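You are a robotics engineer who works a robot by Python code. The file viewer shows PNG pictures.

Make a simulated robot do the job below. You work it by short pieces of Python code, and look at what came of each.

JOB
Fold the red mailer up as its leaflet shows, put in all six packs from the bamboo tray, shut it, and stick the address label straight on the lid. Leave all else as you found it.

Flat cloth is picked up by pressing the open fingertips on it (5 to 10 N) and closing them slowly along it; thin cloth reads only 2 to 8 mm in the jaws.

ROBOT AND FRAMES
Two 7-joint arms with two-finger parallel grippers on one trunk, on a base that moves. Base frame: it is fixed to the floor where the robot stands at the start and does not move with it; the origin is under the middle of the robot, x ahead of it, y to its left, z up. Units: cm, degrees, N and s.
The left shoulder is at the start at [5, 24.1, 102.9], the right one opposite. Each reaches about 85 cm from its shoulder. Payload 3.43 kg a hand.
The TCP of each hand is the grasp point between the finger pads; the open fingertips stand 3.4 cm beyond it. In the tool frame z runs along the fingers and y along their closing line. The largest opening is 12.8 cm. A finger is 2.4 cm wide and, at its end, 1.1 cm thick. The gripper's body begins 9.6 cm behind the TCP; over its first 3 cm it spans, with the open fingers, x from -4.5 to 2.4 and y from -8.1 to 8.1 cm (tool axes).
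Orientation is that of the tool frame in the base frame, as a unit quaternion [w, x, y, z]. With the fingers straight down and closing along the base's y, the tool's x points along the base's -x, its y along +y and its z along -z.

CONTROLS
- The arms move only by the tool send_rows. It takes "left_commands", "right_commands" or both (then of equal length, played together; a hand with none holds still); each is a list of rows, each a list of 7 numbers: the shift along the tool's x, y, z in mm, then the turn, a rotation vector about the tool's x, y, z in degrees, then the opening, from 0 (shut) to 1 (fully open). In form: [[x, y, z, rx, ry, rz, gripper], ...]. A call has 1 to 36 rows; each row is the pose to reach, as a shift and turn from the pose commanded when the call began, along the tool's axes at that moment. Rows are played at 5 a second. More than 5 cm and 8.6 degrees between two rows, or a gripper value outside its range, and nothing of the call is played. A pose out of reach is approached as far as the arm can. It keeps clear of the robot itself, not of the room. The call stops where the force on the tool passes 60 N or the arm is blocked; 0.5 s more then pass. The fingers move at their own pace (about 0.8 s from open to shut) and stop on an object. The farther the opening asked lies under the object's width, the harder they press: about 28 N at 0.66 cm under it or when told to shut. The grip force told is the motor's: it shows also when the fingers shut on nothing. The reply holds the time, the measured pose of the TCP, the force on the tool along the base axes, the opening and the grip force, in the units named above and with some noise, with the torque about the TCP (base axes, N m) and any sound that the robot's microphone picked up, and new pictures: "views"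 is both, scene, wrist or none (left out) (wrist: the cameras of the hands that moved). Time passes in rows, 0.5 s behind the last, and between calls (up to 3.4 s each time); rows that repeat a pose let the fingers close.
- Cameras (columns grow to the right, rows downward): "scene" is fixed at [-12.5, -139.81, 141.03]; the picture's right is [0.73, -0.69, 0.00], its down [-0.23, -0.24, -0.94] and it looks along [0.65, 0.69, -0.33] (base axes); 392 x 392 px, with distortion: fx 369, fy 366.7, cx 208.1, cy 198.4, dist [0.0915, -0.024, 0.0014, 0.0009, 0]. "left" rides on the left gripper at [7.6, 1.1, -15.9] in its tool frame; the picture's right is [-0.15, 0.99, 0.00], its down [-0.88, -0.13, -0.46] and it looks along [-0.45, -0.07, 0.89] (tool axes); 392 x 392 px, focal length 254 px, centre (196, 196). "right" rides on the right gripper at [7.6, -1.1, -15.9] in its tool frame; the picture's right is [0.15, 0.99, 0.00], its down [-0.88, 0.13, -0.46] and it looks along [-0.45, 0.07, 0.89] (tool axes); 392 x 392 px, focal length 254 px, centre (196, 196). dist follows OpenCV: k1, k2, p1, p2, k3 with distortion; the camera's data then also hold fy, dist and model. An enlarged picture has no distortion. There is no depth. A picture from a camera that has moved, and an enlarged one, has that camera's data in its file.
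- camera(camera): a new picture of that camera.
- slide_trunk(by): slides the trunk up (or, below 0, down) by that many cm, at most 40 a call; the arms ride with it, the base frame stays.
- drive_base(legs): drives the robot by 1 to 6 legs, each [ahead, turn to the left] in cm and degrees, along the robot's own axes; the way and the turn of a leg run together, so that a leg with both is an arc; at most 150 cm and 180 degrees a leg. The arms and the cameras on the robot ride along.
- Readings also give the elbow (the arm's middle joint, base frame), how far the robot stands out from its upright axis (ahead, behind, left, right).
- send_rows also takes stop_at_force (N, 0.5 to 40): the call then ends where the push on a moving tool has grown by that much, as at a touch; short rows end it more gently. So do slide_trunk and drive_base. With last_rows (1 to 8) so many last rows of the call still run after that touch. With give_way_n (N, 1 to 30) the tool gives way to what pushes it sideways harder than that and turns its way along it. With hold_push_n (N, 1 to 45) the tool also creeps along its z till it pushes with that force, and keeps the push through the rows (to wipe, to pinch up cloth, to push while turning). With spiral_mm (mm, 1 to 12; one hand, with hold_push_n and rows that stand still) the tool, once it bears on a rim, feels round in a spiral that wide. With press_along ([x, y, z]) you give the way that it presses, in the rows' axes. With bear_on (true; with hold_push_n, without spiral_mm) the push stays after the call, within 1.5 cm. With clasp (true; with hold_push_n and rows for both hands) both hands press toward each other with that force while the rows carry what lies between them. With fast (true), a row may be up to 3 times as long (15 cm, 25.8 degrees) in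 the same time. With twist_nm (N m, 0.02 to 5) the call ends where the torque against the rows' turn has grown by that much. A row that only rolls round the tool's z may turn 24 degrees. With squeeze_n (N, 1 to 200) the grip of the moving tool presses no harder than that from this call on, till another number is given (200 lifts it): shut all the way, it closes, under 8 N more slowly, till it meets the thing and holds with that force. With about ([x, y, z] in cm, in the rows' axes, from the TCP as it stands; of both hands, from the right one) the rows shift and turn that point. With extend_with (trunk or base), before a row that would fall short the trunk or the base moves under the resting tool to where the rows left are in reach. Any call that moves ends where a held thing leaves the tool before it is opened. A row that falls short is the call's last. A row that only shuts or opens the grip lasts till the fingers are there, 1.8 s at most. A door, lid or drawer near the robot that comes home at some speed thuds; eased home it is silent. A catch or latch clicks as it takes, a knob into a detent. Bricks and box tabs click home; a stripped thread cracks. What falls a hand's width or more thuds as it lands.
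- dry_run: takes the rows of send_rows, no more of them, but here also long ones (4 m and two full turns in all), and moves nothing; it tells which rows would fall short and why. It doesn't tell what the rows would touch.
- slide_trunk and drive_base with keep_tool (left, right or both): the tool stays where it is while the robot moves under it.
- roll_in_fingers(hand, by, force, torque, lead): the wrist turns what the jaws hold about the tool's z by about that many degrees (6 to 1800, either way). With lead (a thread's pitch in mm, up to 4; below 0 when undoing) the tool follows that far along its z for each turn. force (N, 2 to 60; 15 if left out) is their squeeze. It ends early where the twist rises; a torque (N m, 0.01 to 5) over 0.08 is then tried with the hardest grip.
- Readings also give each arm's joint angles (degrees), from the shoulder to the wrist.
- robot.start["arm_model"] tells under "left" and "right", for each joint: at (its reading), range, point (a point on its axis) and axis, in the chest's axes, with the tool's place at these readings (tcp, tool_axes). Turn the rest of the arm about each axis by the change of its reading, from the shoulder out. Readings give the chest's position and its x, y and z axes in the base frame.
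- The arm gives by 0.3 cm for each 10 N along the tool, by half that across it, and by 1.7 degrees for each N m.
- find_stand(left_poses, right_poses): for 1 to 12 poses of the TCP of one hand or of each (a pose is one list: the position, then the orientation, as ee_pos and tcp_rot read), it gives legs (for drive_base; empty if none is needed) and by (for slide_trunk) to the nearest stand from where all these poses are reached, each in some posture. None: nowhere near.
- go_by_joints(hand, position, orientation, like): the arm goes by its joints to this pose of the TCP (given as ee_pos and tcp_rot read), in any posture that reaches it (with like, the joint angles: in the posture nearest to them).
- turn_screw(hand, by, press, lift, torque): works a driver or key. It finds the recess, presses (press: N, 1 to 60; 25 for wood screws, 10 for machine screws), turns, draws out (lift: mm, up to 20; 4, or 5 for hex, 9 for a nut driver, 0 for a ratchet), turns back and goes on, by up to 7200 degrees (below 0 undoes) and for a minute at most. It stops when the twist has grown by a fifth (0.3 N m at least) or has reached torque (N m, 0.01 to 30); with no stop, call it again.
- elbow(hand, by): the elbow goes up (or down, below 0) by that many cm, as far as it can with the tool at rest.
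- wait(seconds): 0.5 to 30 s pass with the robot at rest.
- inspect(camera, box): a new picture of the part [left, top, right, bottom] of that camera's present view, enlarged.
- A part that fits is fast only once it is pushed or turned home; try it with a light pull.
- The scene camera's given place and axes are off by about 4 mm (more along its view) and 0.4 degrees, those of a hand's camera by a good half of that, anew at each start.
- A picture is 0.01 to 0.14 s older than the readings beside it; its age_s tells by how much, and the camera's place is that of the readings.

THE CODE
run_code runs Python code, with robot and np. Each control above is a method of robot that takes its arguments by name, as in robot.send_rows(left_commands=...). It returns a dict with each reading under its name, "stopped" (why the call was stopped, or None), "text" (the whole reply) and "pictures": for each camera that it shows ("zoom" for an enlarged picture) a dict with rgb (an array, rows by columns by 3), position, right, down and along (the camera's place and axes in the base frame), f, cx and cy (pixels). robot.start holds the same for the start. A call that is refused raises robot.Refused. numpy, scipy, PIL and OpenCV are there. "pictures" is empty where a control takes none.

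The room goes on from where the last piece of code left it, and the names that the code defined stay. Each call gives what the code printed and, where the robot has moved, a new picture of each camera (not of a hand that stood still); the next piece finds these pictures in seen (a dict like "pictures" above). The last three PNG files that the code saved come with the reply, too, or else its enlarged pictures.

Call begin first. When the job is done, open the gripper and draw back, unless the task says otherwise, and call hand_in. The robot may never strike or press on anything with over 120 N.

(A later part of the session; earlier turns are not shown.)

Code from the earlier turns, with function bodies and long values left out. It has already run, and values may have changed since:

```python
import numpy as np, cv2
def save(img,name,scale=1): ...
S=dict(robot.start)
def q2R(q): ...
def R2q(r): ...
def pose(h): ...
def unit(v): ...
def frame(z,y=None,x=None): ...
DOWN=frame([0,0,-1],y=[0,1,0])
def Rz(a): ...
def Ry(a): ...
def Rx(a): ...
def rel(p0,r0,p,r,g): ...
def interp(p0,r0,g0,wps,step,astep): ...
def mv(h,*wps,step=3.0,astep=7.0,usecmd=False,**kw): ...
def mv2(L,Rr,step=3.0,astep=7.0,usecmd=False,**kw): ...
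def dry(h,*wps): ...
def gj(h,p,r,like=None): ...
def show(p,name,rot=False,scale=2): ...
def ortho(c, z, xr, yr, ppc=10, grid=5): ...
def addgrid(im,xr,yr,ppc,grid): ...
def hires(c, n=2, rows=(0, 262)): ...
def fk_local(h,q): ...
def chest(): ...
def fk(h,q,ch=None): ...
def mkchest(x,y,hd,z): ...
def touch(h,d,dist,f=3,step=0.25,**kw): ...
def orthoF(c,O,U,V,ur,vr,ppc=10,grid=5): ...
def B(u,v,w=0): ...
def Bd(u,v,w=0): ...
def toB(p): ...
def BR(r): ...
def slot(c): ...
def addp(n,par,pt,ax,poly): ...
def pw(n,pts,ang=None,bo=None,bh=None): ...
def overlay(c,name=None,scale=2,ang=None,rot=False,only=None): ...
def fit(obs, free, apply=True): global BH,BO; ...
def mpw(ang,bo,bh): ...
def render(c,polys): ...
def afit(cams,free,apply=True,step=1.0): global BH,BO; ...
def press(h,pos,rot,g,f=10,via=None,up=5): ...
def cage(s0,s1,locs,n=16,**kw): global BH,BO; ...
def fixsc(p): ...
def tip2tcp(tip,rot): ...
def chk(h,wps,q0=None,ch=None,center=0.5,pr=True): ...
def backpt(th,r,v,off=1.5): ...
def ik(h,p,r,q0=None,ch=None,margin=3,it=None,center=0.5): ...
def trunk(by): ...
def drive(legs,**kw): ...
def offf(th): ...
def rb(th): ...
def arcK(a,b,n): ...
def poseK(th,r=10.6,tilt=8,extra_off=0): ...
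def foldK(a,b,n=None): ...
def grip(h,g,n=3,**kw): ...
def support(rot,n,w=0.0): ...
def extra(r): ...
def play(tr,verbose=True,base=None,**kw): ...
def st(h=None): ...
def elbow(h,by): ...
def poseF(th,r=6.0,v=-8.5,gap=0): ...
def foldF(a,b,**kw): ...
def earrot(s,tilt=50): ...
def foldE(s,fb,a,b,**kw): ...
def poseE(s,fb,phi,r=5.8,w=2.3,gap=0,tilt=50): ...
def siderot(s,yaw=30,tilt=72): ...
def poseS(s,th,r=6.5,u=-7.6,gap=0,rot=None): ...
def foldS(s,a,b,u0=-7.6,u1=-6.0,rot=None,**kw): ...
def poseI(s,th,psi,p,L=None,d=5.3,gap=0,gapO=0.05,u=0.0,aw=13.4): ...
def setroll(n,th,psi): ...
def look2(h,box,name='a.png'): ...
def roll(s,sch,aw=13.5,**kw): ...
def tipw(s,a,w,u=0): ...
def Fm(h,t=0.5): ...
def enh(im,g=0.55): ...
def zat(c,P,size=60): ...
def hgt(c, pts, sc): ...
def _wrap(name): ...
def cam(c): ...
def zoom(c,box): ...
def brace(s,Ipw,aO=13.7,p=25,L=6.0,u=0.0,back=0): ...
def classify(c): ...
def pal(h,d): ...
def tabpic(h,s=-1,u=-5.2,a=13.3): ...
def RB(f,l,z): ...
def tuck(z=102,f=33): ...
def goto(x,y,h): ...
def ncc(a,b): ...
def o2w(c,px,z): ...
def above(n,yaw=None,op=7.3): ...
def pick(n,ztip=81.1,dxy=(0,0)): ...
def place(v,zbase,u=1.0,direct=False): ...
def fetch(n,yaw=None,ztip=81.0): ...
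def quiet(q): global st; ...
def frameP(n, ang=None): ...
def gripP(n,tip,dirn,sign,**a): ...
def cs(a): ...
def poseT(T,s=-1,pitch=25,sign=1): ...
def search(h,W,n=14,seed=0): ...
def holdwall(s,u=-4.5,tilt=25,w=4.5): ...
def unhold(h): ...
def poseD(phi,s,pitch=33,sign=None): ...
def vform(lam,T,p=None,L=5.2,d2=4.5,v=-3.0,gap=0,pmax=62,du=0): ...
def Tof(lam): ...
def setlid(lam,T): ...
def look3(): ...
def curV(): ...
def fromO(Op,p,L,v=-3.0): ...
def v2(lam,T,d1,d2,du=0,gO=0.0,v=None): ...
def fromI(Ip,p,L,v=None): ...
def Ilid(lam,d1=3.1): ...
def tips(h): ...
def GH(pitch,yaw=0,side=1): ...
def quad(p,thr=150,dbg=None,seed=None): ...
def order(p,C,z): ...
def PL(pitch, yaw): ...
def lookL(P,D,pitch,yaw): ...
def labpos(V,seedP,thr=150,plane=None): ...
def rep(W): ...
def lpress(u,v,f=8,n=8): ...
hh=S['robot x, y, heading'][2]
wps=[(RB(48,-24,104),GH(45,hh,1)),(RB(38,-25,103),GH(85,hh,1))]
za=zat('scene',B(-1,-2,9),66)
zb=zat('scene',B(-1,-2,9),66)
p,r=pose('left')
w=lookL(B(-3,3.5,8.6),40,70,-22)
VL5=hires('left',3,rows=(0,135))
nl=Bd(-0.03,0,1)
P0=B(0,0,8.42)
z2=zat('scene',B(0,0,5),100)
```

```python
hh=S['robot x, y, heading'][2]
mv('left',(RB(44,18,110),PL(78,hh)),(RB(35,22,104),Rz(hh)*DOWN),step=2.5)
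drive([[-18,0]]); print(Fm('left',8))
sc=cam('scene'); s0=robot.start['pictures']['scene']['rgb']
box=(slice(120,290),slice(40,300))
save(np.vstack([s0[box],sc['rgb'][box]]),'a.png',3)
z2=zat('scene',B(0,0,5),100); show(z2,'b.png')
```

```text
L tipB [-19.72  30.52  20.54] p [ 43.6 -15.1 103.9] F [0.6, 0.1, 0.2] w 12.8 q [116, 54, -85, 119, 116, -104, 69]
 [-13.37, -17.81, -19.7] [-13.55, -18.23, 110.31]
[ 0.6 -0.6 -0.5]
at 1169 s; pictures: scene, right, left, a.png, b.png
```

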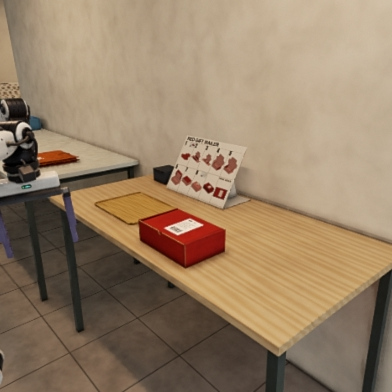

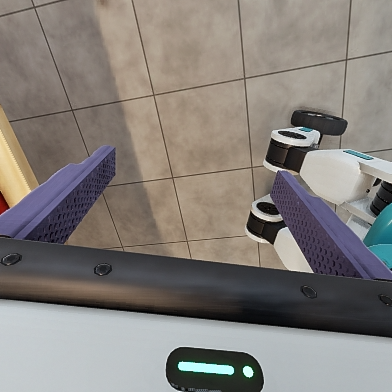

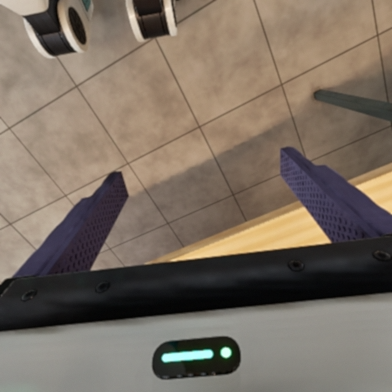

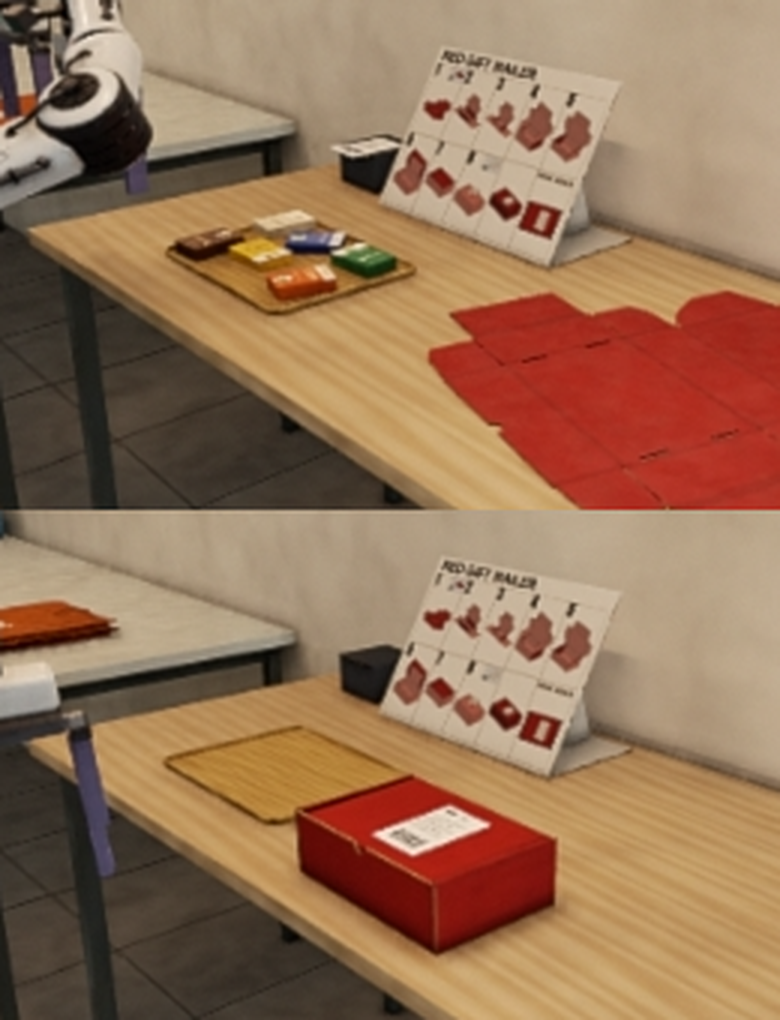

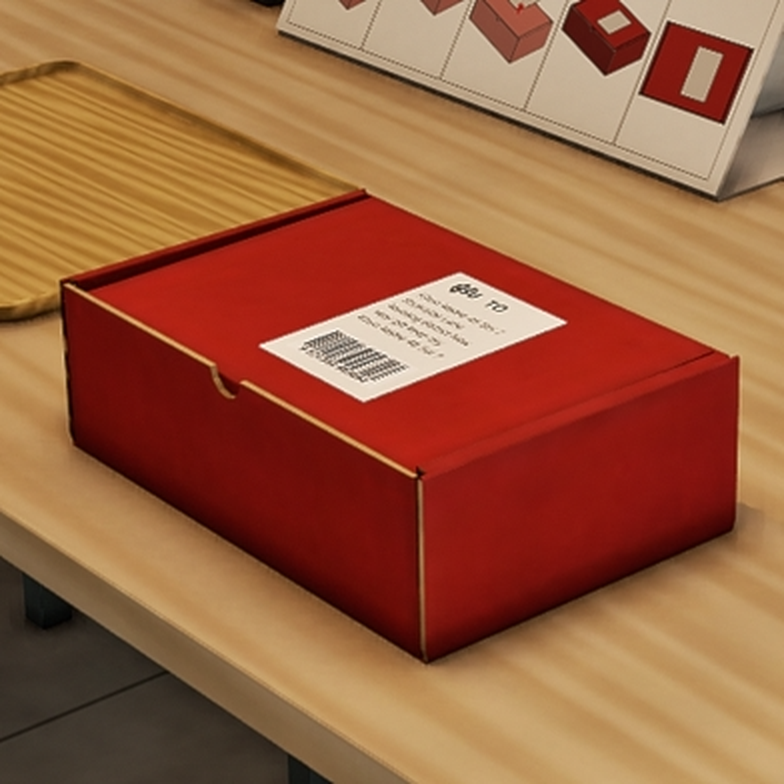

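Request:
hand_in()

```text
Handed in.
```

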